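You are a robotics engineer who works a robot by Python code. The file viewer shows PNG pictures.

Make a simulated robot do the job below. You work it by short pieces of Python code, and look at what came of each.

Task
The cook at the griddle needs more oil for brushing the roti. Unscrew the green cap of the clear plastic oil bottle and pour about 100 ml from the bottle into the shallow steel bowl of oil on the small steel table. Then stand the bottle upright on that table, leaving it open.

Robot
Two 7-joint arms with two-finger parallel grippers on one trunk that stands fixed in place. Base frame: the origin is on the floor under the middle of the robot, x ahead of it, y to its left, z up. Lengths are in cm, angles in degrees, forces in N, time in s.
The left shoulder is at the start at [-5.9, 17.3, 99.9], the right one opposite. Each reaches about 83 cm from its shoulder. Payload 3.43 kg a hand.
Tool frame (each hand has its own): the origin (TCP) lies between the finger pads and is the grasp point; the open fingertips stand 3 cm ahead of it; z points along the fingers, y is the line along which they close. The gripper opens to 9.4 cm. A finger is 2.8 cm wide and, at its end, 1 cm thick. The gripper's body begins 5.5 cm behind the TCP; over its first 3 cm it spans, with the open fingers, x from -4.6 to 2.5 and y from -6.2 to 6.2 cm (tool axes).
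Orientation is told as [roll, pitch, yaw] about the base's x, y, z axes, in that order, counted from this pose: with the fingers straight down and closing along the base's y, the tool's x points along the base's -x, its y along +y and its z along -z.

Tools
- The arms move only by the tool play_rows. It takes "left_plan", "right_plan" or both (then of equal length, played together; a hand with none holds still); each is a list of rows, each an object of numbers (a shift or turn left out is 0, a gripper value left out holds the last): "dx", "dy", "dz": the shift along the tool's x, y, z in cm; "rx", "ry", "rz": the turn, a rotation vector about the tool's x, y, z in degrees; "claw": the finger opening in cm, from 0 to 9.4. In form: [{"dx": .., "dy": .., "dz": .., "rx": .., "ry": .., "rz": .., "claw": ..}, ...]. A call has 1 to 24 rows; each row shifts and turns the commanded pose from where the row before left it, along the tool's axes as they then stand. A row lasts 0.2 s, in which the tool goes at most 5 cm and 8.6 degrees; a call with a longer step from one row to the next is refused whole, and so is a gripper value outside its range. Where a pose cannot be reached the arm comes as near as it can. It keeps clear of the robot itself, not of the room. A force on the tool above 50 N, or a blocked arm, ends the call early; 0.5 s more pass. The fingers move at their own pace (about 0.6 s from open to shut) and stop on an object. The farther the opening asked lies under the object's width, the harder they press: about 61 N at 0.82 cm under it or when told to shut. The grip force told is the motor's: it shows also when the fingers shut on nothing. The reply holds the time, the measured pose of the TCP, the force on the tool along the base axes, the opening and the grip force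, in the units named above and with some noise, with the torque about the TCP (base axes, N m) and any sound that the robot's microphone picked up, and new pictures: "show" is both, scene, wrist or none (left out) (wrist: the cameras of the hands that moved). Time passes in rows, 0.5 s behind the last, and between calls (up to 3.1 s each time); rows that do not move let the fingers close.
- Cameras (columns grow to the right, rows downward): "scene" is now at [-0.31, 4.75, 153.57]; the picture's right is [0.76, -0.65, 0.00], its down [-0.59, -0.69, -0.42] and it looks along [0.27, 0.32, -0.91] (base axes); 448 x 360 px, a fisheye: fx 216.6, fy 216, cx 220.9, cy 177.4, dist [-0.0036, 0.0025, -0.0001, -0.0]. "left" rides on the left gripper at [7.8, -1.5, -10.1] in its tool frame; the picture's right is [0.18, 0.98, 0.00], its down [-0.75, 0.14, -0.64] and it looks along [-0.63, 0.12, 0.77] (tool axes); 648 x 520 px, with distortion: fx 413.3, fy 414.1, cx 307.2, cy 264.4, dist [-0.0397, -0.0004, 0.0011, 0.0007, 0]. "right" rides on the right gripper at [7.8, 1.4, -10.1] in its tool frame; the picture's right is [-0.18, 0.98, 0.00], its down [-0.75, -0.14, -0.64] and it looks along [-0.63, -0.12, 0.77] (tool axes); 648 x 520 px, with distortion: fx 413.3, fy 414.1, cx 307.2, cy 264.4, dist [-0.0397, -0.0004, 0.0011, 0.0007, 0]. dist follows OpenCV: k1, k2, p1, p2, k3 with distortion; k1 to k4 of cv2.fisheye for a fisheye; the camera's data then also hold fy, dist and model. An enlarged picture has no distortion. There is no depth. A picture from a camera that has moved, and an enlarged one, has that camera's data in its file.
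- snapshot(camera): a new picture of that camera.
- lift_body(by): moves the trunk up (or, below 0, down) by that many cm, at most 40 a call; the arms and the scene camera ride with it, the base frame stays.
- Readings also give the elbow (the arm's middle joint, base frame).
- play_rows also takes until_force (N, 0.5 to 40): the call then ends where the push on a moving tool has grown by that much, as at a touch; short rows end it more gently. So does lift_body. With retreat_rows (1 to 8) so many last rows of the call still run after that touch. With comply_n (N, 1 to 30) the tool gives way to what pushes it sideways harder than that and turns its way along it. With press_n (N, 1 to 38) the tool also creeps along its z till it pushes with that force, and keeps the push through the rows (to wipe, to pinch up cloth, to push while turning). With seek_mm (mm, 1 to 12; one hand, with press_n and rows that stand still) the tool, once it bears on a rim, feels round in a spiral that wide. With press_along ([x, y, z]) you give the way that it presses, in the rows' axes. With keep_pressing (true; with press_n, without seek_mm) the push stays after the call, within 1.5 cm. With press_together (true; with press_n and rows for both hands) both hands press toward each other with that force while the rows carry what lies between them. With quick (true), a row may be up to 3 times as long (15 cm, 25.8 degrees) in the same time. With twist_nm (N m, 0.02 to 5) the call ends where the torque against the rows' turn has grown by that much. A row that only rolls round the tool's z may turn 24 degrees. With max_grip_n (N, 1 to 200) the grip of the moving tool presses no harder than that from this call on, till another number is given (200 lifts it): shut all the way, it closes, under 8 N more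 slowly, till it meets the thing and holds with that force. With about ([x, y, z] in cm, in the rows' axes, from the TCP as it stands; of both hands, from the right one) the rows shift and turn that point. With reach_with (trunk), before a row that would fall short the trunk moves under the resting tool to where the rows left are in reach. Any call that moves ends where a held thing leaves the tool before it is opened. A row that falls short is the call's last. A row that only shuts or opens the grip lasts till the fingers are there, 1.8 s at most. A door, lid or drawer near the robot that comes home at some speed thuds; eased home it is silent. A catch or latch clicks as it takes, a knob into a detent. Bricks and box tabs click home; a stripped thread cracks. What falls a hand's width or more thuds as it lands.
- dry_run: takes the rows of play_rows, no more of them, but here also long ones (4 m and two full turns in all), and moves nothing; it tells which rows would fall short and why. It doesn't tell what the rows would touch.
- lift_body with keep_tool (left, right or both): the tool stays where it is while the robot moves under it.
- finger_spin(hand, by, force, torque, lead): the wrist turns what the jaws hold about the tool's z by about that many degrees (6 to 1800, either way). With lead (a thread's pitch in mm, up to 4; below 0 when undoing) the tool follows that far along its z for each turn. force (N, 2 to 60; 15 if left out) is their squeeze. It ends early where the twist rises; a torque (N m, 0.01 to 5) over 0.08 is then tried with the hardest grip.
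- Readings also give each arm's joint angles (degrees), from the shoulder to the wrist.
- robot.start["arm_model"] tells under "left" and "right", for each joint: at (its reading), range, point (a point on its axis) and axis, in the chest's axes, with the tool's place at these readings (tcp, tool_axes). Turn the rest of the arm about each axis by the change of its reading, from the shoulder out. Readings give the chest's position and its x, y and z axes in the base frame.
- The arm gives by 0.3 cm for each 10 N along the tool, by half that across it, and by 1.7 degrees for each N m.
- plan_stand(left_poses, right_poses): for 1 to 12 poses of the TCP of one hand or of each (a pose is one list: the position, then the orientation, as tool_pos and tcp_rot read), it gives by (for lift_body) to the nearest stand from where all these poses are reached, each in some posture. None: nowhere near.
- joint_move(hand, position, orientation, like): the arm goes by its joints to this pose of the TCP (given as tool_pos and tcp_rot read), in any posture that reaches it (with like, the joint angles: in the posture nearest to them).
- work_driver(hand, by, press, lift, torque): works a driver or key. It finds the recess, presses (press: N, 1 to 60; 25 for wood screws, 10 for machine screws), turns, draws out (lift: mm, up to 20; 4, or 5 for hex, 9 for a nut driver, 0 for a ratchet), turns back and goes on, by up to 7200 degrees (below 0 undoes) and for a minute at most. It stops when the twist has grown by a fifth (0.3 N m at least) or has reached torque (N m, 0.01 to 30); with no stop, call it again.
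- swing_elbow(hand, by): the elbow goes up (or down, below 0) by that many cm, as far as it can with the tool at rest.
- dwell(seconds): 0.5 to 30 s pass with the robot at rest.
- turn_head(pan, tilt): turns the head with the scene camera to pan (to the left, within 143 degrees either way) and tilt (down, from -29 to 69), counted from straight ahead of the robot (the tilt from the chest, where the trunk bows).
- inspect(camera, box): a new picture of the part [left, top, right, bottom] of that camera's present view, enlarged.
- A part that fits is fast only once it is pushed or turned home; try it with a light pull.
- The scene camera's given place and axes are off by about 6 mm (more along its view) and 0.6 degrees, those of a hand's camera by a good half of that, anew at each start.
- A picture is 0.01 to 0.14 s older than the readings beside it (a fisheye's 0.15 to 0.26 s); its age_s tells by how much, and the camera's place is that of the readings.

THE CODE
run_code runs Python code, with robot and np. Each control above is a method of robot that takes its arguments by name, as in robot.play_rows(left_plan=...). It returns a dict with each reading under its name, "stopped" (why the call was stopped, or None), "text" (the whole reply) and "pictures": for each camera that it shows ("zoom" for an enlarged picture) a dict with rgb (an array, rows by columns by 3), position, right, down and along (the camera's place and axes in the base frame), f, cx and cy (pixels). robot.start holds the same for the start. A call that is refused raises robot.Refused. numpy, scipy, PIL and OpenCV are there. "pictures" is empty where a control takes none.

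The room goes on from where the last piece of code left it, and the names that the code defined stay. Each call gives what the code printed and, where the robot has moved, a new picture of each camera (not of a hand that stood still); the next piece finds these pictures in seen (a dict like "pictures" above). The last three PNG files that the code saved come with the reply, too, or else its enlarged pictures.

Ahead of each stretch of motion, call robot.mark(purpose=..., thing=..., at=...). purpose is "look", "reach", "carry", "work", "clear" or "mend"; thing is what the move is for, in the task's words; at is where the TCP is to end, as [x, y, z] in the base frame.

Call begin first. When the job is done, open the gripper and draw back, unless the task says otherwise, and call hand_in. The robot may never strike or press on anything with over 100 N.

Request:
begin()

```text
The code runs in /workdir/runs/start0.
t: 0.0
left_tool_pos: [32.83, 15.58, 113.26]
left_tcp_rot: [-0.1, 0.1, 0.0]
left_wrist_force: [0.8, 0.1, -0.3]
left_wrist_torque: [-0.02, -0.03, 0.02]
left_grip_width: 9.39
left_grasp_force: 0.1
left_joint angles: [-22.5, 6.3, 2.1, 81.9, -21.9, 92.2, 22.3]
left_elbow: [5.23, 25.43, 129.43]
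right_tool_pos: [33.91, -12.87, 116.27]
right_tcp_rot: [-0.1, 0.0, 0.1]
right_wrist_force: [-0.4, 0.6, 0.0]
right_wrist_torque: [0.01, 0.0, 0.04]
right_grip_width: 9.4
right_grasp_force: 0.1
right_joint angles: [-27.3, 11.1, 1.7, 71.6, -22.2, 98.8, 24.3]
right_elbow: [7.22, -23.55, 129.01]
trunk travel left (down, up): [-27.6, 5.9]
chest position: [-8.97, -0.02, 100.38]
chest axes: [[0.9893, 0.0, -0.1461], [0.0, 1.0, 0.0], [0.1461, 0.0, 0.9893]]
head pan, tilt: [49.3, 65.3]
at 0 s; pictures: scene, right, left
```

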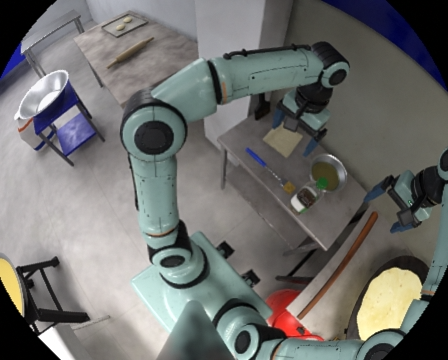

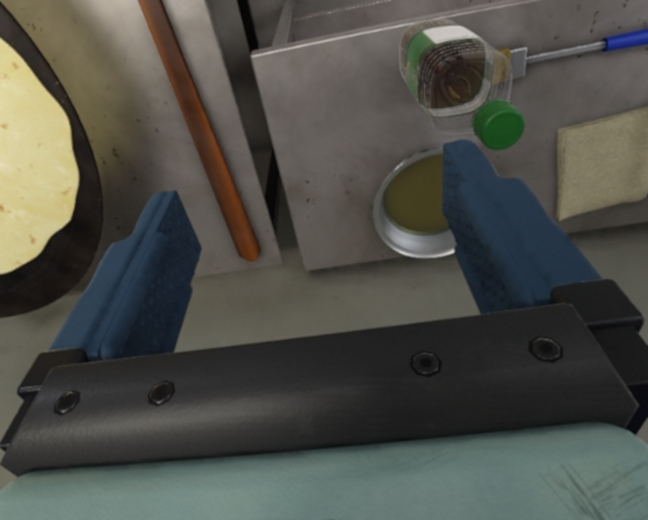

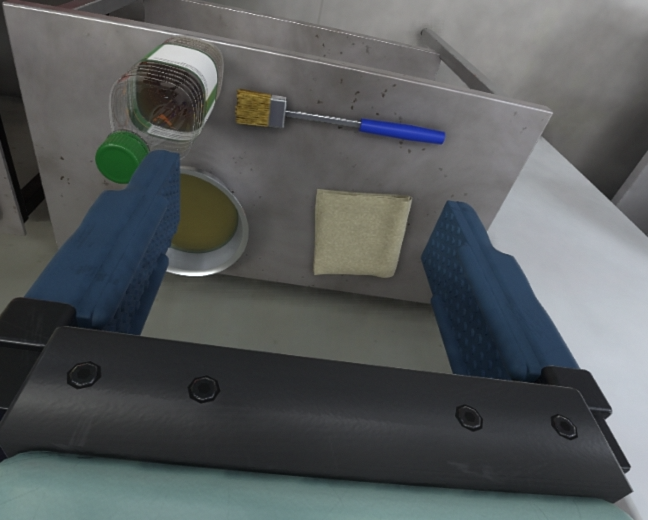

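```python
import json
s=robot.start
print(s.keys())
for k,p in s['pictures'].items():
    print(k,{a:(b if a!='rgb' else b.shape) for a,b in p.items()})
print(json.dumps(s['arm_model'],default=lambda o:o.tolist()))
r=robot.inspect(camera='scene',box=[260,130,380,230])
print({a:(b if a!='rgb' else b.shape) for a,b in r['pictures']['zoom'].items()})
z0=r['pictures']['zoom']
r=robot.inspect(camera='left',box=[70,20,290,290]); zl=r['pictures']['zoom']
r=robot.inspect(camera='right',box=[350,0,570,270]); zr=r['pictures']['zoom']
```

```text
dict_keys(['stopped', 'text', 't', 'left_tool_pos', 'left_tcp_rot', 'left_wrist_force', 'left_wrist_torque', 'left_grip_width', 'left_grasp_force', 'left_joint angles', 'left_elbow', 'right_tool_pos', 'right_tcp_rot', 'right_wrist_force', 'right_wrist_torque', 'right_grip_width', 'right_grasp_force', 'right_joint angles', 'right_elbow', 'trunk travel left (down, up)', 'chest position', 'chest axes', 'head pan, tilt', 'pictures', 'arm_model'])
scene {'position': array([ -0.31,   4.75, 153.57]), 'right': array([ 0.758 , -0.6523,  0.    ]), 'down': array([-0.5928, -0.6888, -0.4173]), 'along': array([ 0.2722,  0.3163, -0.9088]), 'f': 216.6, 'cx': 220.9, 'cy': 177.4, 'fy': 216.0, 'dist': array([-0.0036,  0.0025, -0.0001, -0.    ]), 'model': 'fisheye', 'age_s': 0.236, 'rgb': (360, 448, 3)}
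right {'position': array([ 26.11, -11.7 , 126.25]), 'right': array([0.1849, 0.9827, 0.    ]), 'down': array([ 0.7536, -0.1419,  0.6418]), 'along': array([ 0.6308, -0.1187, -0.7668]), 'f': 413.3, 'cx': 307.2, 'cy': 264.4, 'fy': 414.1, 'dist': array([-0.0397, -0.0004,  0.0011,  0.0007,  0.    ]), 'model': 'radial', 'age_s': 0.042, 'rgb': (520, 648, 3)}
left {'position': array([ 25.19,  13.98, 123.51]), 'right': array([-1.834e-01,  9.830e-01,  9.000e-04]), 'down': array([0.7535, 0.14  , 0.6424]), 'along': array([ 0.6314,  0.1185, -0.7663]), 'f': 413.3, 'cx': 307.2, 'cy': 264.4, 'fy': 414.1, 'dist': array([-0.0397, -0.0004,  0.0011,  0.0007,  0.    ]), 'model': 'radial', 'age_s': 0.037, 'rgb': (520, 648, 3)}
{"left": {"at": [-22.48, 6.25, 2.11, 81.88, -21.92, 92.2, 22.31], "range": [[-129.0, 129.0], [-84.0, 118.0], [-147.0, 147.0], [2.0, 147.0], [-164.0, 164.0], [-115.0, 115.0], [-172.0, 172.0]], "point": [[3.0, 11.92, -14.85], [3.0, 17.34, 0.0], [3.97, 20.26, 9.17], [9.45, 25.56, 30.71], [18.01, 23.22, 35.67], [36.4, 15.55, 39.17], [37.43, 15.55, 32.25]], "axis": [[0.0, 0.3429, 0.9394], [0.3824, 0.868, -0.3168], [-0.1006, -0.3017, -0.9481], [0.416, 0.8529, -0.3156], [-0.909, 0.3793, -0.1732], [0.3755, 0.9252, 0.0554], [-0.1463, 0.0001, 0.9893]], "slides": [false, false, false, false, false, false, false], "tcp": [39.4, 15.54, 18.89], "tool_axes": [[-0.9893, -0.0001, -0.1463], [-0.0001, 1.0, -0.0001], [0.1463, -0.0001, -0.9893]]}, "right": {"at": [-27.31, 11.15, 1.67, 71.6, -22.16, 98.79, 24.33], "range": [[-129.0, 129.0], [-84.0, 118.0], [-147.0, 147.0], [2.0, 147.0], [-164.0, 164.0], [-115.0, 115.0], [-172.0, 172.0]], "point": [[3.0, -11.92, -14.85], [3.0, -17.34, 0.0], [4.66, -19.79, 9.21], [11.58, -23.68, 30.63], [19.47, -21.23, 36.55], [37.04, -12.99, 42.29], [38.07, -12.99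, 35.36]], "axis": [[0.0, 0.3429, -0.9394], [-0.4588, 0.8347, 0.3047], [0.1718, -0.2531, 0.9521], [-0.4841, 0.82, 0.3053], [0.8684, 0.4071, 0.2832], [-0.4076, 0.9112, -0.0601], [0.1465, 0.0003, -0.9892]], "slides": [false, false, false, false, false, false, false], "tcp": [40.05, -12.99, 22.01], "tool_axes": [[-0.9892, 0.0, -0.1465], [0.0, 1.0, 0.0003], [0.1465, 0.0003, -0.9892]]}}
{'position': array([ -0.31,   4.75, 153.57]), 'right': array([ 0.758 , -0.6523,  0.    ]), 'down': array([-0.5928, -0.6888, -0.4173]), 'along': array([ 0.2722,  0.3163, -0.9088]), 'f': 599.8, 'cx': -109.7, 'cy': 214.4, 'age_s': 0.236, 'rgb': (448, 448, 3)}
at 0 s; pictures: 002_zoom.png, 003_zoom.png, 004_zoom.png
```

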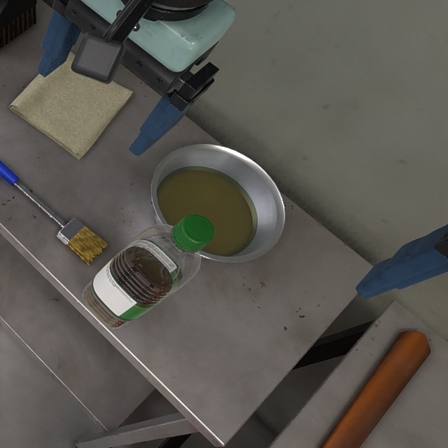

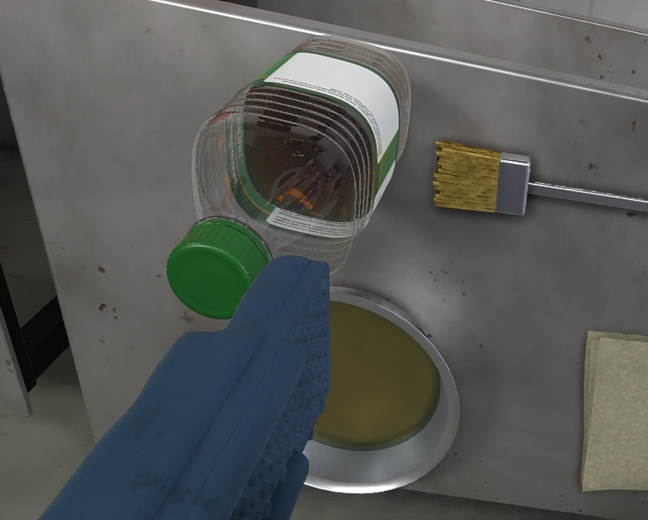

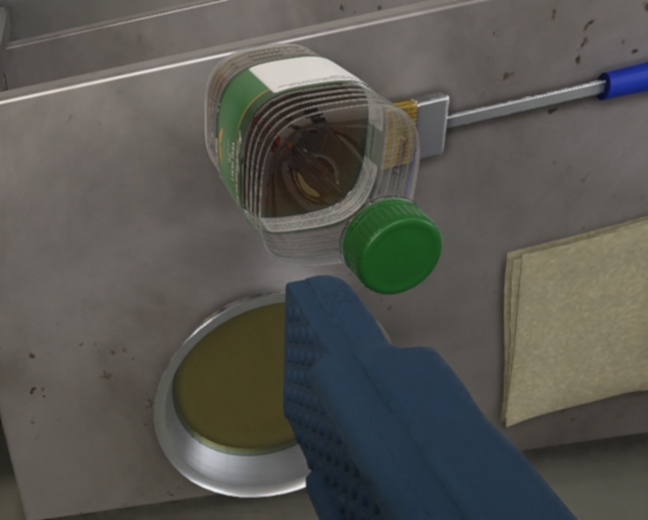

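```python
import cv2
from PIL import Image
from scipy.spatial.transform import Rotation as Rot
def meta(p): return {a:(b if a!='rgb' else b.shape) for a,b in p.items()}
print(meta(zl)); print(meta(zr))
def ray(p,u,v):
    K=np.array([[p['f'],0,p['cx']],[0,p.get('fy',p['f']),p['cy']],[0,0,1.]])
    pt=np.array([[[u,v]]],float)
    if p.get('model')=='fisheye': x,y=cv2.fisheye.undistortPoints(pt,K,np.array(p['dist'],float))[0,0]
    elif 'dist' in p: x,y=cv2.undistortPoints(pt,K,np.array(p['dist'],float))[0,0]
    else: x,y=(u-p['cx'])/K[0,0],(v-p['cy'])/K[1,1]
    d=x*np.array(p['right'])+y*np.array(p['down'])+np.array(p['along'])
    return np.array(p['position'],float),d/np.linalg.norm(d)
def proj(p,P):
    P=np.atleast_2d(np.array(P,float))-np.array(p['position'])
    X=np.stack([P@np.array(p['right']),P@np.array(p['down']),P@np.array(p['along'])],1)
    K=np.array([[p['f'],0,p['cx']],[0,p.get('fy',p['f']),p['cy']],[0,0,1.]])
    if p.get('model')=='fisheye': return cv2.fisheye.projectPoints(X[None],np.zeros(3),np.zeros(3),K,np.array(p['dist'],float))[0][0]
    return cv2.projectPoints(X,np.zeros(3),np.zeros(3),K,np.array(p.get('dist',np.zeros(5)),float))[0][:,0]
def tri(*obs):
    A=np.zeros((3,3));b=np.zeros(3);rs=[ray(*o) for o in obs]
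    for o,d in rs:
        M=np.eye(3)-np.outer(d,d);A+=M;b+=M@o
    P=np.linalg.solve(A,b)
    return P.round(2),[round(float(np.linalg.norm(np.cross(P-o,d))),2) for o,d in rs]
def onz(p,u,v,z):
    o,d=ray(p,u,v);return (o+d*(z-o[2])/d[2]).round(2)
S0=robot.start['pictures']
print('cap top',tri((z0,197,231),(zl,207,280),(zr,399,254)))
print('corner near right',tri((z0,223,446),(S0['left'],3,3),(S0['right'],251,52)))
print('brush ferrule corner',tri((z0,75,217),(zl,527,215),(zr,446,152)))
print('brush handle start',tri((z0,15,181),(S0['left'],361,126),(zr,603,86)))
print('cloth corner',tri((z0,80,158),(zl,587,332),(zr,507,253)))
print('cloth corner2',tri((z0,133,93),(zl,583,490),(zr,506,426)))
print('far right corner',tri((S0['right'],306,271),(z0,370,268)))
r=robot.inspect(camera='scene',box=[280,150,355,225]); z1=r['pictures']['zoom']
Image.fromarray(z1['rgb']).resize((1344,1344),Image.LANCZOS).save('a.png')
Image.fromarray(S0['scene']['rgb']).resize((1344,1080),Image.LANCZOS).save('b.png')
```

```text
{'position': array([ 25.19,  13.98, 123.51]), 'right': array([-1.834e-01,  9.830e-01,  9.000e-04]), 'down': array([0.7535, 0.14  , 0.6424]), 'along': array([ 0.6314,  0.1185, -0.7663]), 'f': 773.2, 'cx': 569.2, 'cy': 471.5, 'age_s': 0.037, 'rgb': (520, 648, 3)}
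{'position': array([ 26.11, -11.7 , 126.25]), 'right': array([0.1849, 0.9827, 0.    ]), 'down': array([ 0.7536, -0.1419,  0.6418]), 'along': array([ 0.6308, -0.1187, -0.7668]), 'f': 768.2, 'cx': 31.2, 'cy': 509.2, 'age_s': 0.042, 'rgb': (520, 648, 3)}
cap top (array([42.13,  1.98, 93.2 ]), [0.43, 0.44, 0.26])
corner near right (array([ 38.15, -21.42,  65.36]), [0.5, 0.46, 0.35])
brush ferrule corner (array([47.69, 15.22, 66.6 ]), [0.27, 0.29, 0.29])
brush handle start (array([45.82, 26.17, 65.17]), [0.43, 0.5, 0.44])
cloth corner (array([57.29, 21.99, 65.21]), [0.51, 0.49, 0.41])
cloth corner2 (array([74.33, 24.89, 65.8 ]), [0.35, 0.46, 0.22])
far right corner (array([ 88.37, -23.8 ,  52.41]), [0.32, 0.32])
at 0 s; pictures: a.png, b.png
```

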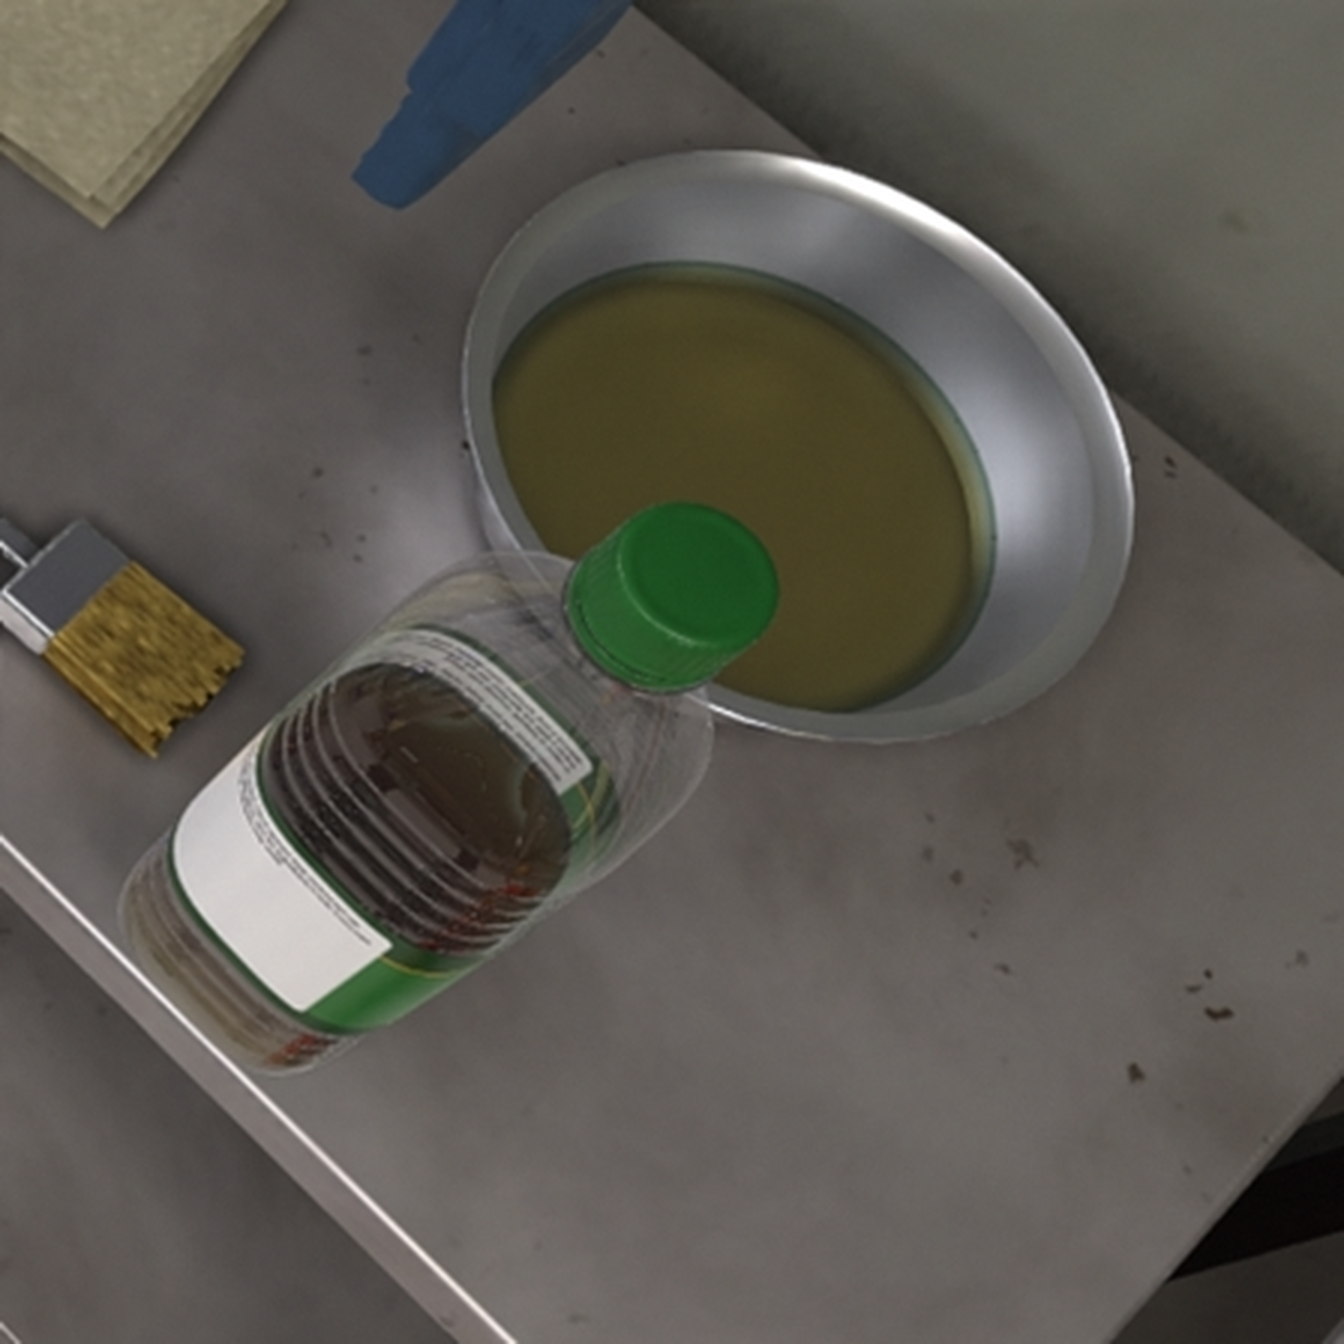

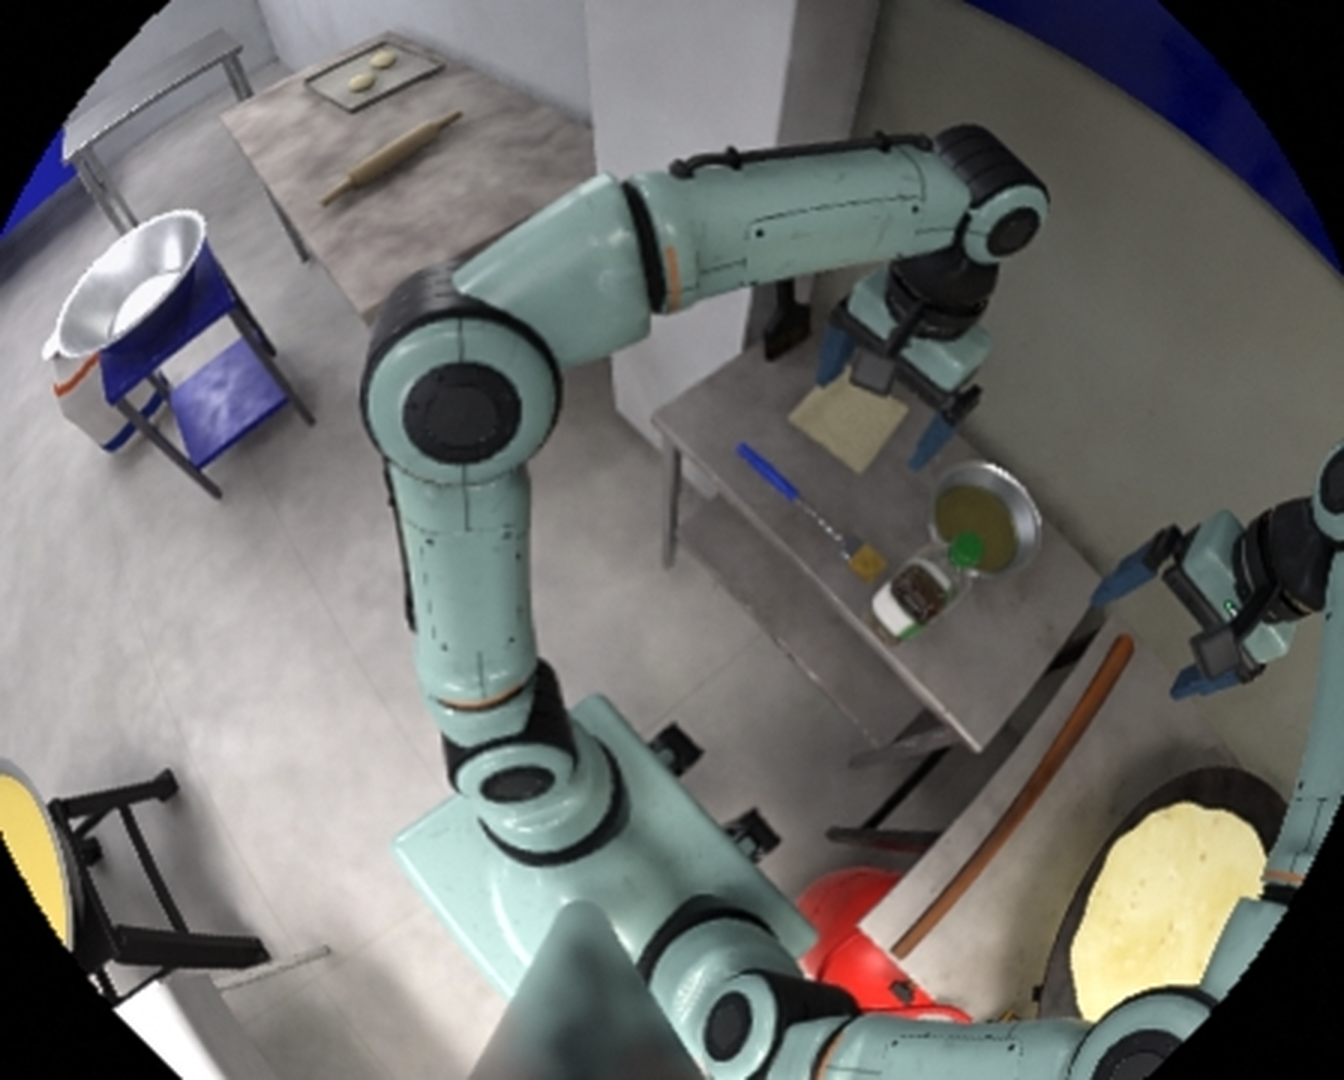

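```python
zl2=robot.inspect(camera='left',box=[85,30,235,190])['pictures']['zoom']
zr2=robot.inspect(camera='right',box=[390,10,535,155])['pictures']['zoom']
Image.fromarray(zl2['rgb']).resize((1296,1040),Image.LANCZOS).save('a.png')
Image.fromarray(zr2['rgb']).resize((1296,1040),Image.LANCZOS).save('b.png')
def ortho(p,z,x0,x1,y0,y1,sc):
    xs=np.arange(x1,x0,-1/sc);ys=np.arange(y1,y0,-1/sc)
    X,Y=np.meshgrid(xs,ys,indexing='ij')
    P=np.stack([X.ravel(),Y.ravel(),np.full(X.size,z)],1)
    uv=proj(p,P).reshape(X.shape+(2,)).astype(np.float32)
    return cv2.remap(p['rgb'],uv[...,0],uv[...,1],cv2.INTER_CUBIC)
def grid(im,x0,x1,y0,y1,sc,st):
    im=im.copy()
    for x in np.arange(np.ceil(x0/st)*st,x1,st):
        v=int((x1-x)*sc);cv2.line(im,(0,v),(12,v),(255,255,0),1);cv2.putText(im,'%g'%x,(14,v+4),0,.4,(255,255,0),1)
        for y in np.arange(np.ceil(y0/st)*st,y1,st):
            cv2.circle(im,(int((y1-y)*sc),v),1,(255,0,0),-1)
    for y in np.arange(np.ceil(y0/st)*st,y1,st):
        u=int((y1-y)*sc);cv2.line(im,(u,0),(u,12),(255,255,0),1);cv2.putText(im,'%g'%y,(u-6,24),0,.4,(255,255,0),1)
    return im
a=(25,95,-60,60,6)
Image.fromarray(np.vstack([grid(ortho(S0[k],65,*a),*a,10) for k in ['scene','left','right']])).save('c.png')
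```

```text
at 0 s; pictures: a.png, b.png, c.png
```

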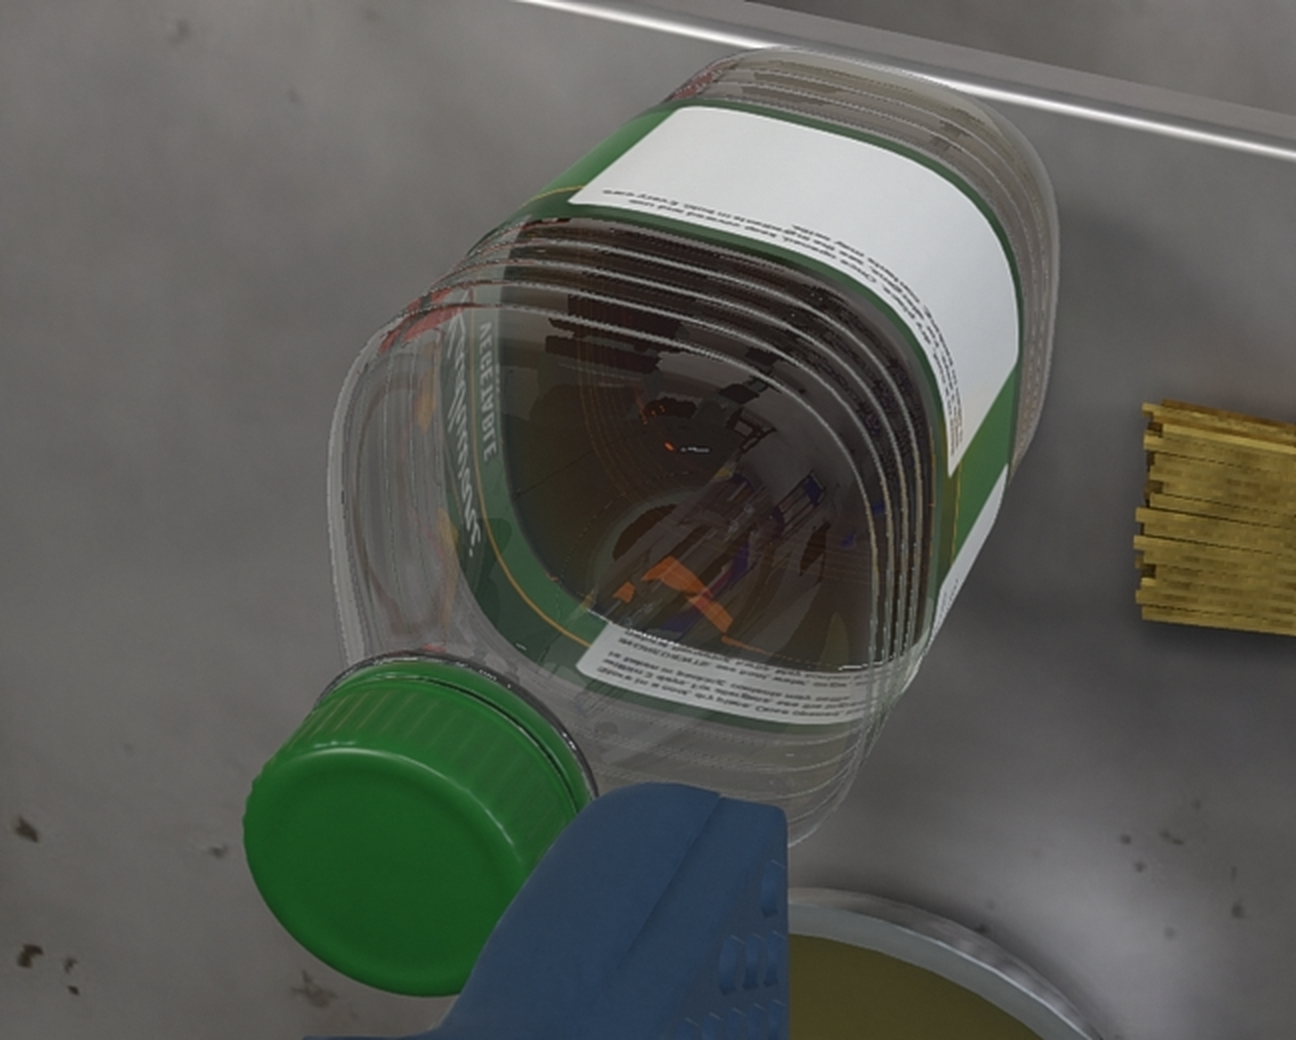

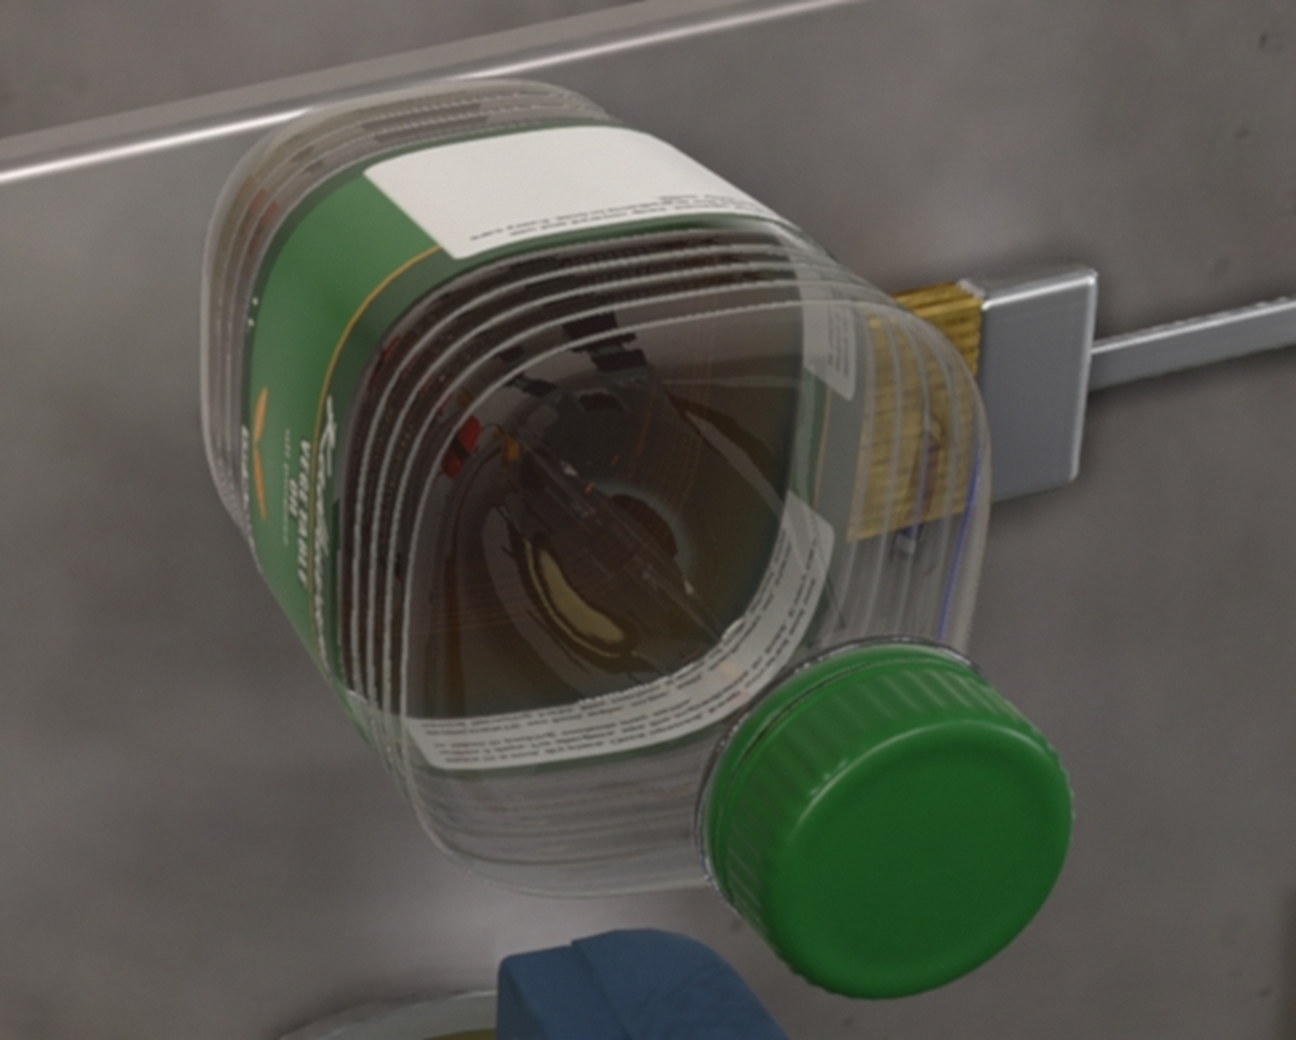

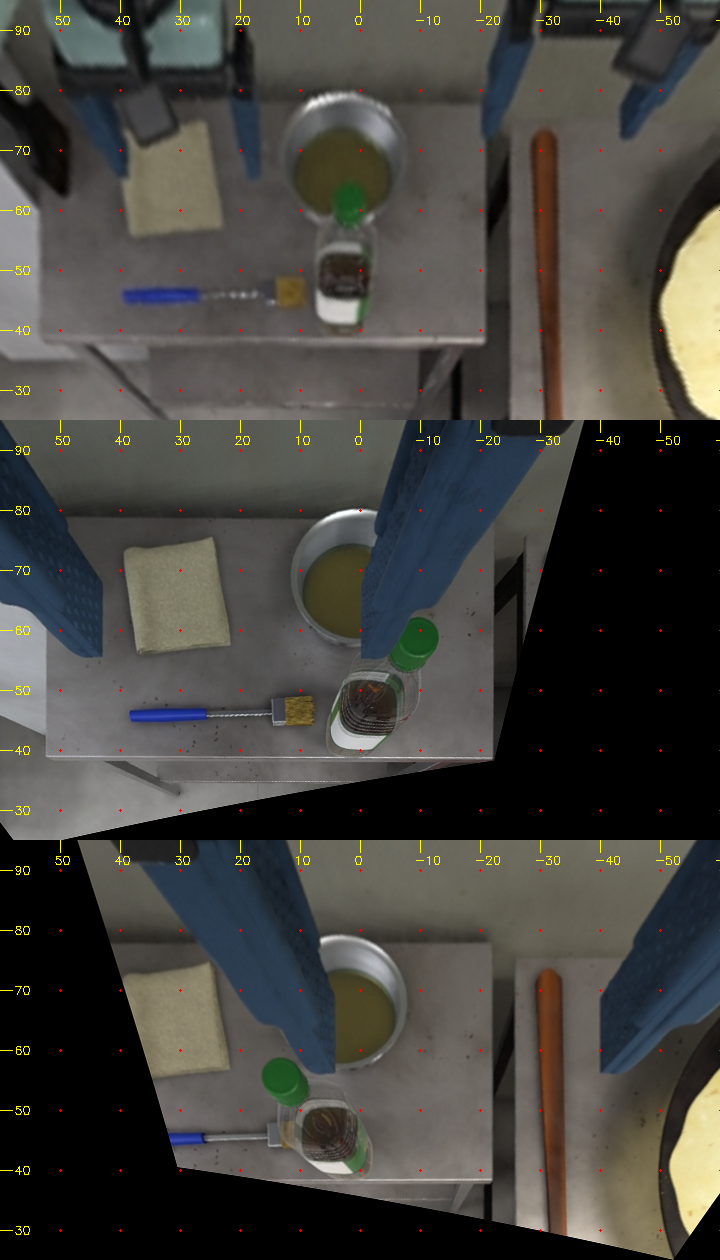

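```python
print('label top',tri((zl2,570/2,203/2),(zr2,454/2,257/2),(z1,390/3,942/3)),tri((zl2,570/2,203/2),(zr2,454/2,257/2)))
print('label bot',tri((zl2,685/2,107/2),(zr2,364/2,172/2),(z1,304/3,1010/3)),tri((zl2,685/2,107/2),(zr2,364/2,172/2)))
print('label top2',tri((zl2,951/2,474/2),(zr2,853/2,400/2)))
print('label top3',tri((zl2,577/2,670/2),(zr2,432/2,765/2),(z1,590/3,772/3)))
print('cap',tri((zl2,387/2,873/2),(zr2,925/2,855/2),(z1,698/3,575/3)),tri((zl2,387/2,873/2),(zr2,925/2,855/2)))
a=(35,50,-5.5,9.5,30)
Image.fromarray(np.vstack([np.hstack([grid(ortho(p,z,*a),*a,2) for p in [z1,zl2,zr2]]) for z in [79.5,93.0]])).save('a.png')
a=(52,78,-11,15,18)
Image.fromarray(np.vstack([np.hstack([grid(ortho(p,z,*a),*a,2) for p in [z1,zl,zr]]) for z in [67,70]])).save('b.png')
```

```text
label top (array([38.41,  0.17, 78.09]), [0.4, 0.32, 0.55]) (array([38.39, -0.12, 78.27]), [0.22, 0.22])
label bot (array([38.42,  0.19, 71.45]), [0.32, 0.27, 0.47]) (array([ 3.840e+01, -5.000e-02,  7.161e+01]), [0.18, 0.18])
label top2 (array([41.55,  6.03, 78.39]), [0.2, 0.2])
label top3 (array([46.19, -0.19, 78.19]), [0.44, 0.23, 0.49])
cap (array([42.2 ,  2.09, 93.33]), [0.39, 0.31, 0.4]) (array([42.19,  1.86, 93.45]), [0.28, 0.28])
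at 0 s; pictures: a.png, b.png
```

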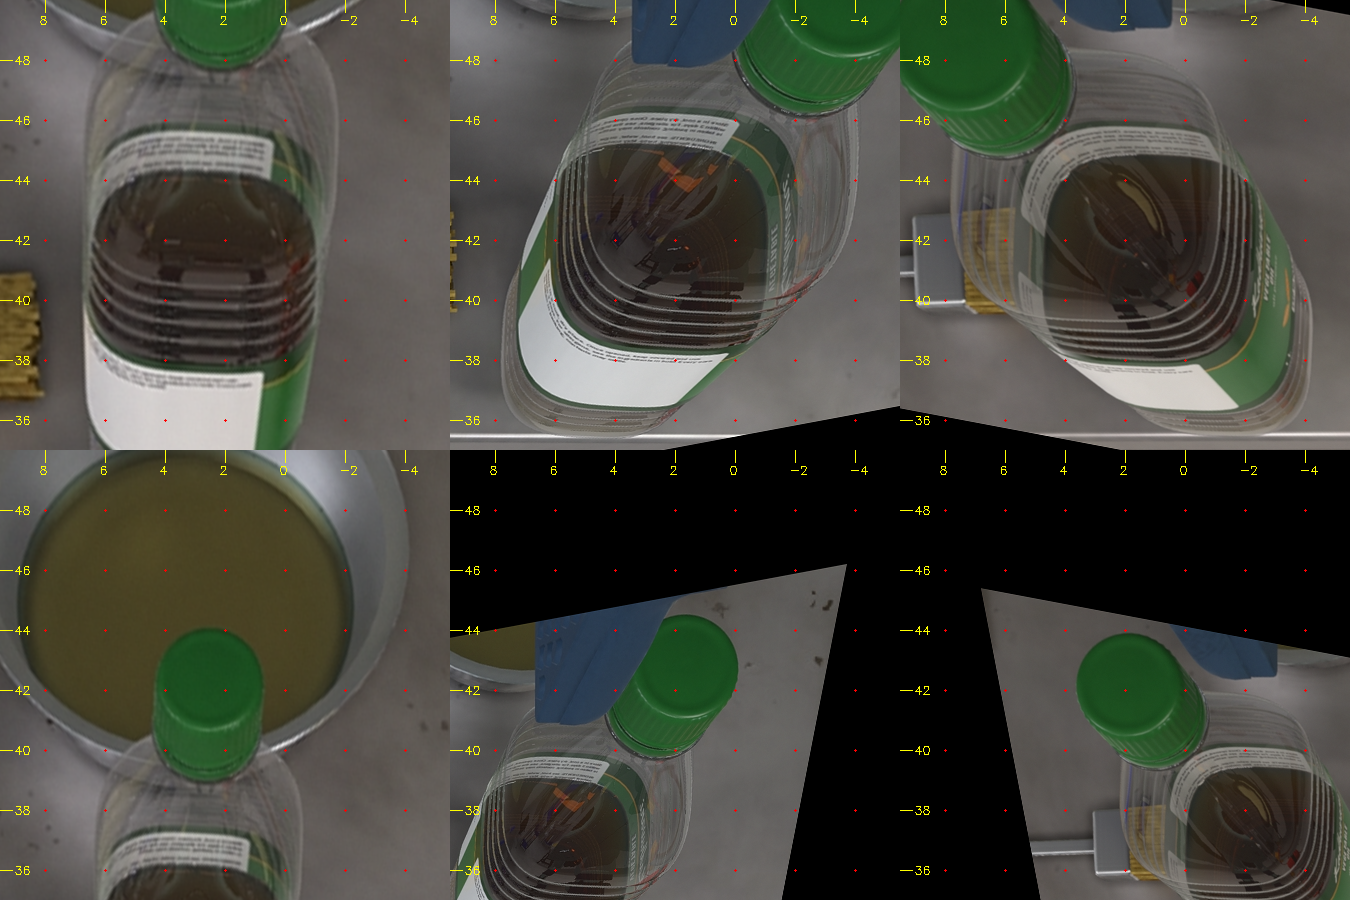

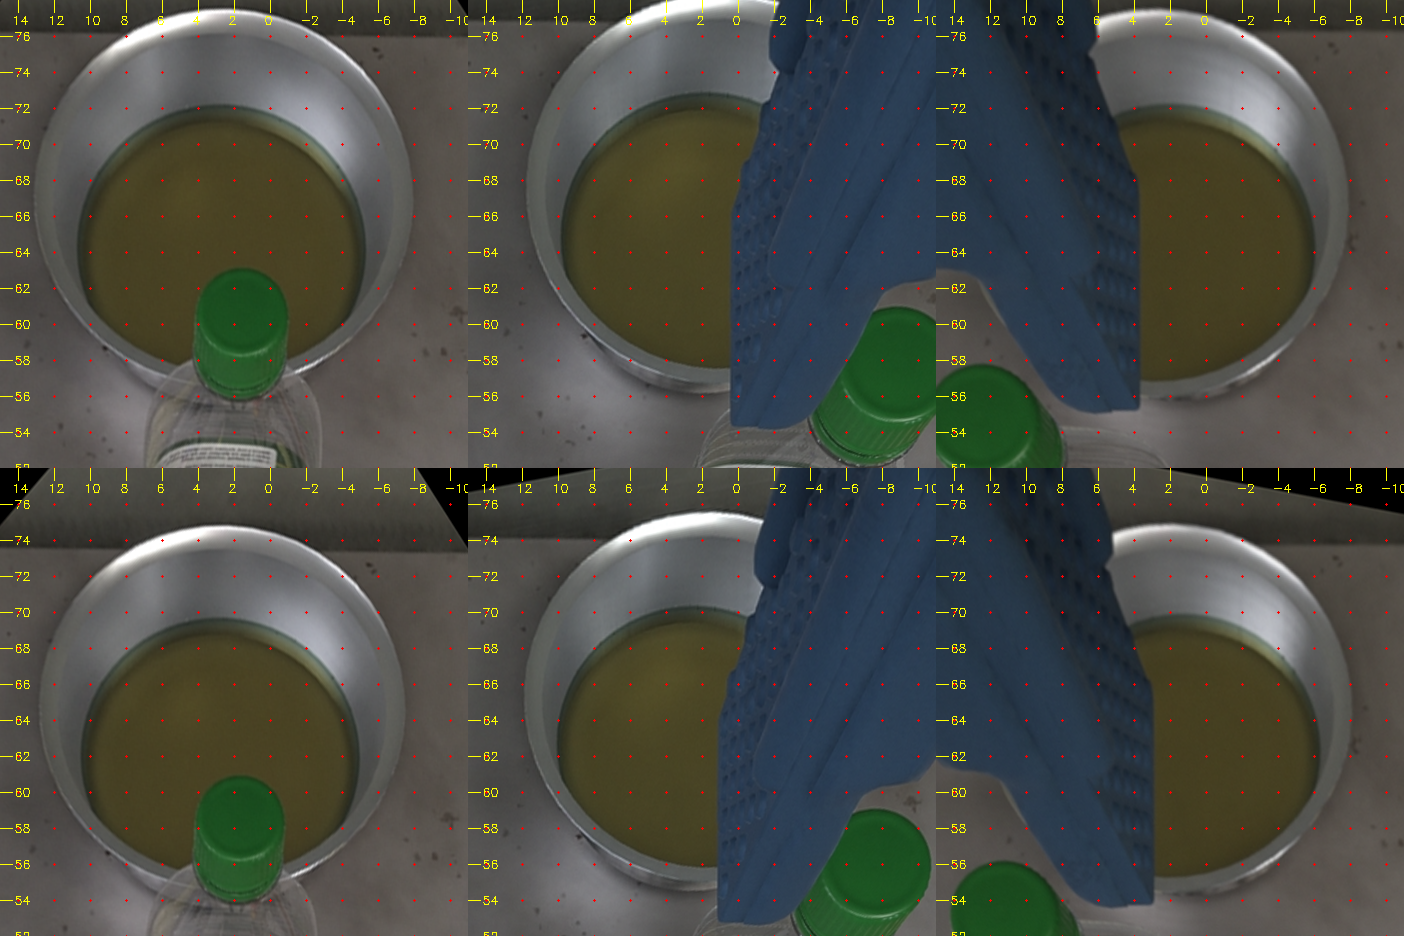

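```python
print('griddle table corner',tri((z0,394,300),(S0['right'],281,263)))
print('stick end',tri((z0,416,341),(S0['right'],250,252)))
R0=np.diag([-1.,1,-1])
def Rof(rpy): return Rot.from_euler('xyz',rpy,degrees=True).as_matrix()@R0
def rpyof(R): return Rot.from_matrix(R@R0.T).as_euler('xyz',degrees=True)
def pose(r,h): return np.array(r[h+'_tool_pos'],float),Rof(r[h+'_tcp_rot'])
def rows_from(p0,Ra,poses,claws=None):
    rows=[];p=np.array(p0,float);R=Ra
    for i,(q,Q) in enumerate(poses):
        d=R.T@(np.array(q)-p);rv=Rot.from_matrix(R.T@Q).as_rotvec(degrees=True)
        row=dict(zip(['dx','dy','dz','rx','ry','rz'],[float(x) for x in np.r_[d,rv]]))
        if claws is not None and claws[i] is not None: row['claw']=float(claws[i])
        rows.append(row);p=np.array(q,float);R=Q
    return rows
def ease(n,a=0.25):
    t=(np.arange(n)+.5)/n;v=np.minimum(1,np.minimum(t,1-t)/a);return np.cumsum(v)/v.sum()
def bez(pts,s):
    pts=[np.array(p,float) for p in pts]
    while len(pts)>1: pts=[(1-s)*a+s*b for a,b in zip(pts[:-1],pts[1:])]
    return pts[0]
def slerp(A,B,s): return A@Rot.from_rotvec(Rot.from_matrix(A.T@B).as_rotvec()*s).as_matrix()
def path(pts,A,B,n,a=0.25): return [(bez(pts,s),slerp(A,B,s)) for s in ease(n,a)]
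def mx(rows): return max(np.linalg.norm([r['dx'],r['dy'],r['dz']]) for r in rows),max(np.linalg.norm([r['rx'],r['ry'],r['rz']]) for r in rows)
def Ry(a): return Rot.from_euler('y',a,degrees=True).as_matrix()
def Rz(a): return Rot.from_euler('z',a,degrees=True).as_matrix()
def Rx(a): return Rot.from_euler('x',a,degrees=True).as_matrix()
RG=np.array([[0,1,0],[0,0,1],[1,0,0.]])
pr,Rr=pose(s,'right');pl,Rl=pose(s,'left')
PR=path([pr,(38,-19,100),(42.3,-18,78),(42.3,-10,76)],Rr,RG,20)
rowsR=rows_from(pr,Rr,PR);print(mx(rowsR))
ext=PR+[(np.array([42.3,2,76]),RG),(np.array([43,2,81]),Ry(30)@RG),(np.array([45,2,76]),Ry(75)@RG),(np.array([45,2,76]),Ry(92)@RG)]
d=robot.dry_run(right_plan=rows_from(pr,Rr,ext));print(d)
extL=[(np.array([42.2,2,102]),R0),(np.array([42.2,2,94.5]),R0),(np.array([42.2,2,99]),R0),(np.array([53,19,90]),R0),(np.array([53,19,68.5]),R0)]
print(robot.dry_run(left_plan=rows_from(pl,Rl,extL)))
zz=robot.inspect(camera='scene',box=[350,140,448,250])
```

```text
griddle table corner (array([ 80.14, -27.49,  58.95]), [0.06, 0.06])
stick end (array([ 73.07, -31.7 ,  63.17]), [0.21, 0.21])
(np.float64(3.6539306235522995), np.float64(8.00770247689821))
{'stopped': None, 'text': 'every row is in reach', 'every row is in reach': '', 'pictures': {}}
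{'stopped': None, 'text': 'every row is in reach', 'every row is in reach': '', 'pictures': {}}
at 0 s; pictures: scene, 010_zoom.png
```

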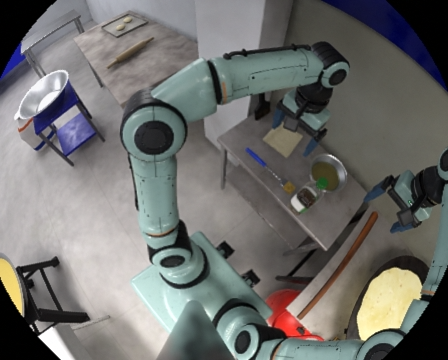

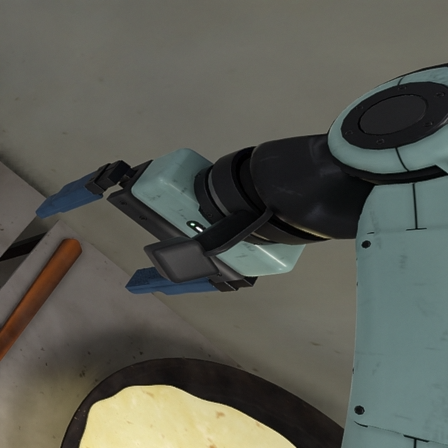

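```python
from scipy.optimize import least_squares
AM=s['arm_model']
def fk(h,q,r=s):
    m=AM[h];T=np.eye(4);pts=[]
    for i in range(7):
        p=np.array(m['point'][i]);a=np.array(m['axis'][i]);a=a/np.linalg.norm(a)
        pts.append(T[:3,:3]@p+T[:3,3])
        R=Rot.from_rotvec(a*np.radians(q[i]-m['at'][i])).as_matrix()
        M=np.eye(4);M[:3,:3]=R;M[:3,3]=p-R@p;T=T@M
    C=np.array(r['chest axes']).T;c=np.array(r['chest position'])
    return C@(T[:3,:3]@np.array(m['tcp'])+T[:3,3])+c,C@T[:3,:3]@np.array(m['tool_axes']).T,np.array(pts)@C.T+c
def ik(h,p,R,q0,r=s):
    lo,hi=np.array(AM[h]['range']).T
    def f(q):
        a,B,_=fk(h,q,r);return np.r_[a-p,Rot.from_matrix(B.T@R).as_rotvec(degrees=True),.01*(q-q0)]
    o=least_squares(f,np.clip(q0,lo+1e-3,hi-1e-3),bounds=(lo,hi));return o.x,np.abs(o.fun[:6]).max()
print(fk('right',AM['right']['at']))
PR=path([pr,(39,-13,100),(42.3,-15,77),(42.3,-8,76)],Rr,RG,20)
ext=PR+[(np.array([42.3,2,76]),RG)]+[(np.array([44,2,78]),Ry(a)@RG) for a in range(10,100,10)]
q=np.array(AM['right']['at'])
for p,R in ext:
    q,e=ik('right',p,R,q);pts=fk('right',q)[2];print(p.round(1),q.round(0),round(e,2),'elbow',pts[3].round(0),'wrist',pts[5].round(0))
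```

```text
(array([ 33.867126, -13.01    , 116.303188]), array([[-1.00001921e+00,  4.38300000e-05,  4.10330000e-04],
       [ 0.00000000e+00,  1.00000000e+00,  3.00000000e-04],
       [-4.10330000e-04,  2.96790000e-04, -1.00001921e+00]]), array([[ -8.171685, -11.94    ,  85.250595],
       [ -6.0021  , -17.36    ,  99.9417  ],
       [ -3.014281, -19.81    , 108.810627],
       [  6.961137, -23.7     , 128.990421],
       [ 15.631626, -21.25    , 133.694348],
       [ 33.852241, -13.01    , 136.805953],
       [ 33.858747, -13.01    , 129.799621]]))
[ 34.  -12.9 115.9] [-27.  12.   2.  72. -22.  99.  25.] 0.0 elbow [  7. -24. 129.] wrist [ 34. -13. 136.]
[ 34.3 -12.9 115. ] [-26.  12.   1.  72. -20.  98.  25.] 0.0 elbow [  8. -24. 129.] wrist [ 35. -14. 135.]
[ 34.8 -12.9 113.3] [-24.  13.   0.  73. -16.  96.  25.] 0.0 elbow [  8. -24. 128.] wrist [ 36. -14. 134.]
[ 35.5 -13.  110.9] [-21.  15.  -1.  74. -12.  94.  26.] 0.0 elbow [  9. -24. 128.] wrist [ 38. -16. 131.]
[ 36.3 -13.  107.7] [-17.  18.  -2.  75.  -6.  91.  26.] 0.0 elbow [ 11. -24. 127.] wrist [ 40. -17. 127.]
[ 37.2 -13.1 104.1] [-13.  21.  -3.  76.   0.  89.  26.] 0.0 elbow [ 12. -24. 126.] wrist [ 42. -19. 123.]
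[ 38.  -13.2 100.6] [-8. 25. -3. 76.  6. 87. 25.] 0.0 elbow [ 14. -25. 124.] wrist [ 44. -21. 118.]
[ 38.7 -13.2  97.1] [-4. 29. -3. 76. 12. 85. 25.] 0.0 elbow [ 16. -25. 122.] wrist [ 45. -23. 114.]
[ 39.4 -13.2  93.7] [-0. 34. -3. 75. 17. 85. 24.] 0.0 elbow [ 18. -26. 120.] wrist [ 46. -25. 109.]
[ 40.  -13.1  90.4] [ 4. 39. -2. 74. 23. 84. 24.] 0.0 elbow [ 20. -27. 117.] wrist [ 47. -27. 104.]
[ 40.6 -12.9  87.4] [ 7. 45. -2. 72. 28. 85. 25.] 0.0 elbow [ 21. -27. 114.] wrist [ 47. -28.  99.]
[ 41.  -12.6  84.6] [11. 50. -1. 70. 32. 85. 26.] 0.0 elbow [ 22. -28. 111.] wrist [ 47. -29.  95.]
[ 41.4 -12.2  82.1] [13. 55.  1. 68. 37. 85. 27.] 0.0 elbow [ 23. -29. 108.] wrist [ 47. -30.  90.]
[ 41.8 -11.6  79.9] [16. 59.  2. 66. 41. 85. 29.] 0.0 elbow [ 24. -29. 106.] wrist [ 47. -30.  86.]
[ 42.  -10.8  78.2] [18. 63.  4. 65. 46. 85. 30.] 0.0 elbow [ 24. -30. 103.] wrist [ 46. -30.  83.]
[42.2 -9.9 77. ] [20. 66.  5. 66. 50. 85. 32.] 0.0 elbow [ 24. -30. 101.] wrist [ 45. -30.  80.]
[42.3 -9.2 76.4] [21. 68.  6. 67. 53. 84. 33.] 0.0 elbow [ 24. -30. 100.] wrist [ 44. -30.  78.]
[42.3 -8.5 76.1] [22. 69.  7. 68. 55. 83. 33.] 0.0 elbow [ 24. -31. 100.] wrist [ 43. -29.  77.]
[42.3 -8.1 76. ] [22. 69.  8. 69. 57. 82. 33.] 0.0 elbow [ 24. -31.  99.] wrist [ 42. -29.  76.]
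[42.3 -8.  76. ] [22. 69.  8. 69. 57. 82. 33.] 0.0 elbow [ 24. -31.  99.] wrist [ 42. -29.  76.]
[42.3  2.  76. ] [15. 72. 12. 74. 62. 71. 30.] 0.0 elbow [ 25. -26.  99.] wrist [ 42. -19.  76.]
[44  2 78] [13. 70. 11. 71. 63. 73. 44.] 0.0 elbow [ 25. -26. 100.] wrist [ 44. -19.  78.]
[44  2 78] [12. 70. 10. 71. 64. 73. 53.] 0.0 elbow [ 25. -26. 100.] wrist [ 44. -19.  78.]
[44  2 78] [11. 70.  9. 71. 65. 74. 63.] 0.0 elbow [ 25. -25. 101.] wrist [ 44. -19.  78.]
[44  2 78] [11. 70.  8. 71. 66. 74. 73.] 0.0 elbow [ 25. -25. 101.] wrist [ 44. -19.  78.]
[44  2 78] [10. 70.  7. 71. 67. 75. 83.] 0.0 elbow [ 26. -25. 101.] wrist [ 44. -19.  78.]
[44  2 78] [10. 70.  6. 71. 68. 75. 92.] 0.0 elbow [ 26. -25. 101.] wrist [ 44. -19.  78.]
[44  2 78] [  9.  70.   5.  71.  68.  76. 102.] 0.0 elbow [ 26. -24. 101.] wrist [ 44. -19.  78.]
[44  2 78] [  9.  70.   4.  71.  69.  76. 112.] 0.0 elbow [ 26. -24. 101.] wrist [ 44. -19.  78.]
[44  2 78] [  8.  70.   3.  71.  70.  77. 122.] 0.0 elbow [ 26. -24. 101.] wrist [ 44. -19.  78.]
at 0 s; pictures: none, as the robot has not moved
```

```python
PL=path([pl,(39,5,112),(42.2,2,108),(42.2,2,100.5)],Rl,R0,20)
rowsR=rows_from(pr,Rr,PR);rowsL=rows_from(pl,Rl,PL);print(mx(rowsR),mx(rowsL))
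print(robot.dry_run(left_plan=rowsL,right_plan=rowsR)['text'])
robot.mark(purpose='reach',thing='oil bottle',at=[42.3,2,76])
r=robot.play_rows(left_plan=rowsL,right_plan=rowsR)
print(r['text'])
```

```text
(np.float64(3.664489424684751), np.float64(8.00770247689821)) (np.float64(1.8997034110913045), np.float64(0.009428089817495471))
every row is in reach
t: 4.7
left_tool_pos: [42.17, 1.95, 100.47]
left_tcp_rot: [-0.1, 0.1, 0.0]
left_wrist_force: [0.4, 0.2, 0.9]
left_wrist_torque: [0.0, 0.0, -0.01]
left_grip_width: 9.39
left_grasp_force: 0.1
left_joint angles: [-26.3, 34.0, 3.4, 70.1, -23.9, 79.3, 32.9]
left_elbow: [16.51, 16.82, 123.57]
right_tool_pos: [42.36, -8.07, 75.91]
right_tcp_rot: [-173.8, 89.8, 96.2]
right_wrist_force: [0.4, 0.2, 0.2]
right_wrist_torque: [0.01, -0.06, 0.04]
right_grip_width: 9.4
right_grasp_force: 0.1
right_joint angles: [21.8, 69.6, 7.6, 69.0, 57.9, 82.5, 33.1]
right_elbow: [23.73, -30.72, 99.13]
left joints allow a turn about the tool's z of: [220.0, -150.0]
right joints allow a turn about the tool's z of: [140.0, -260.0]
trunk travel left (down, up): [-27.6, 5.9]
chest position: [-8.97, -0.02, 100.38]
chest axes: [[0.9893, 0.0, -0.1461], [0.0, 1.0, 0.0], [0.1461, 0.0, 0.9893]]
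head pan, tilt: [49.3, 65.3]
at 5 s; pictures: scene, right, left
```

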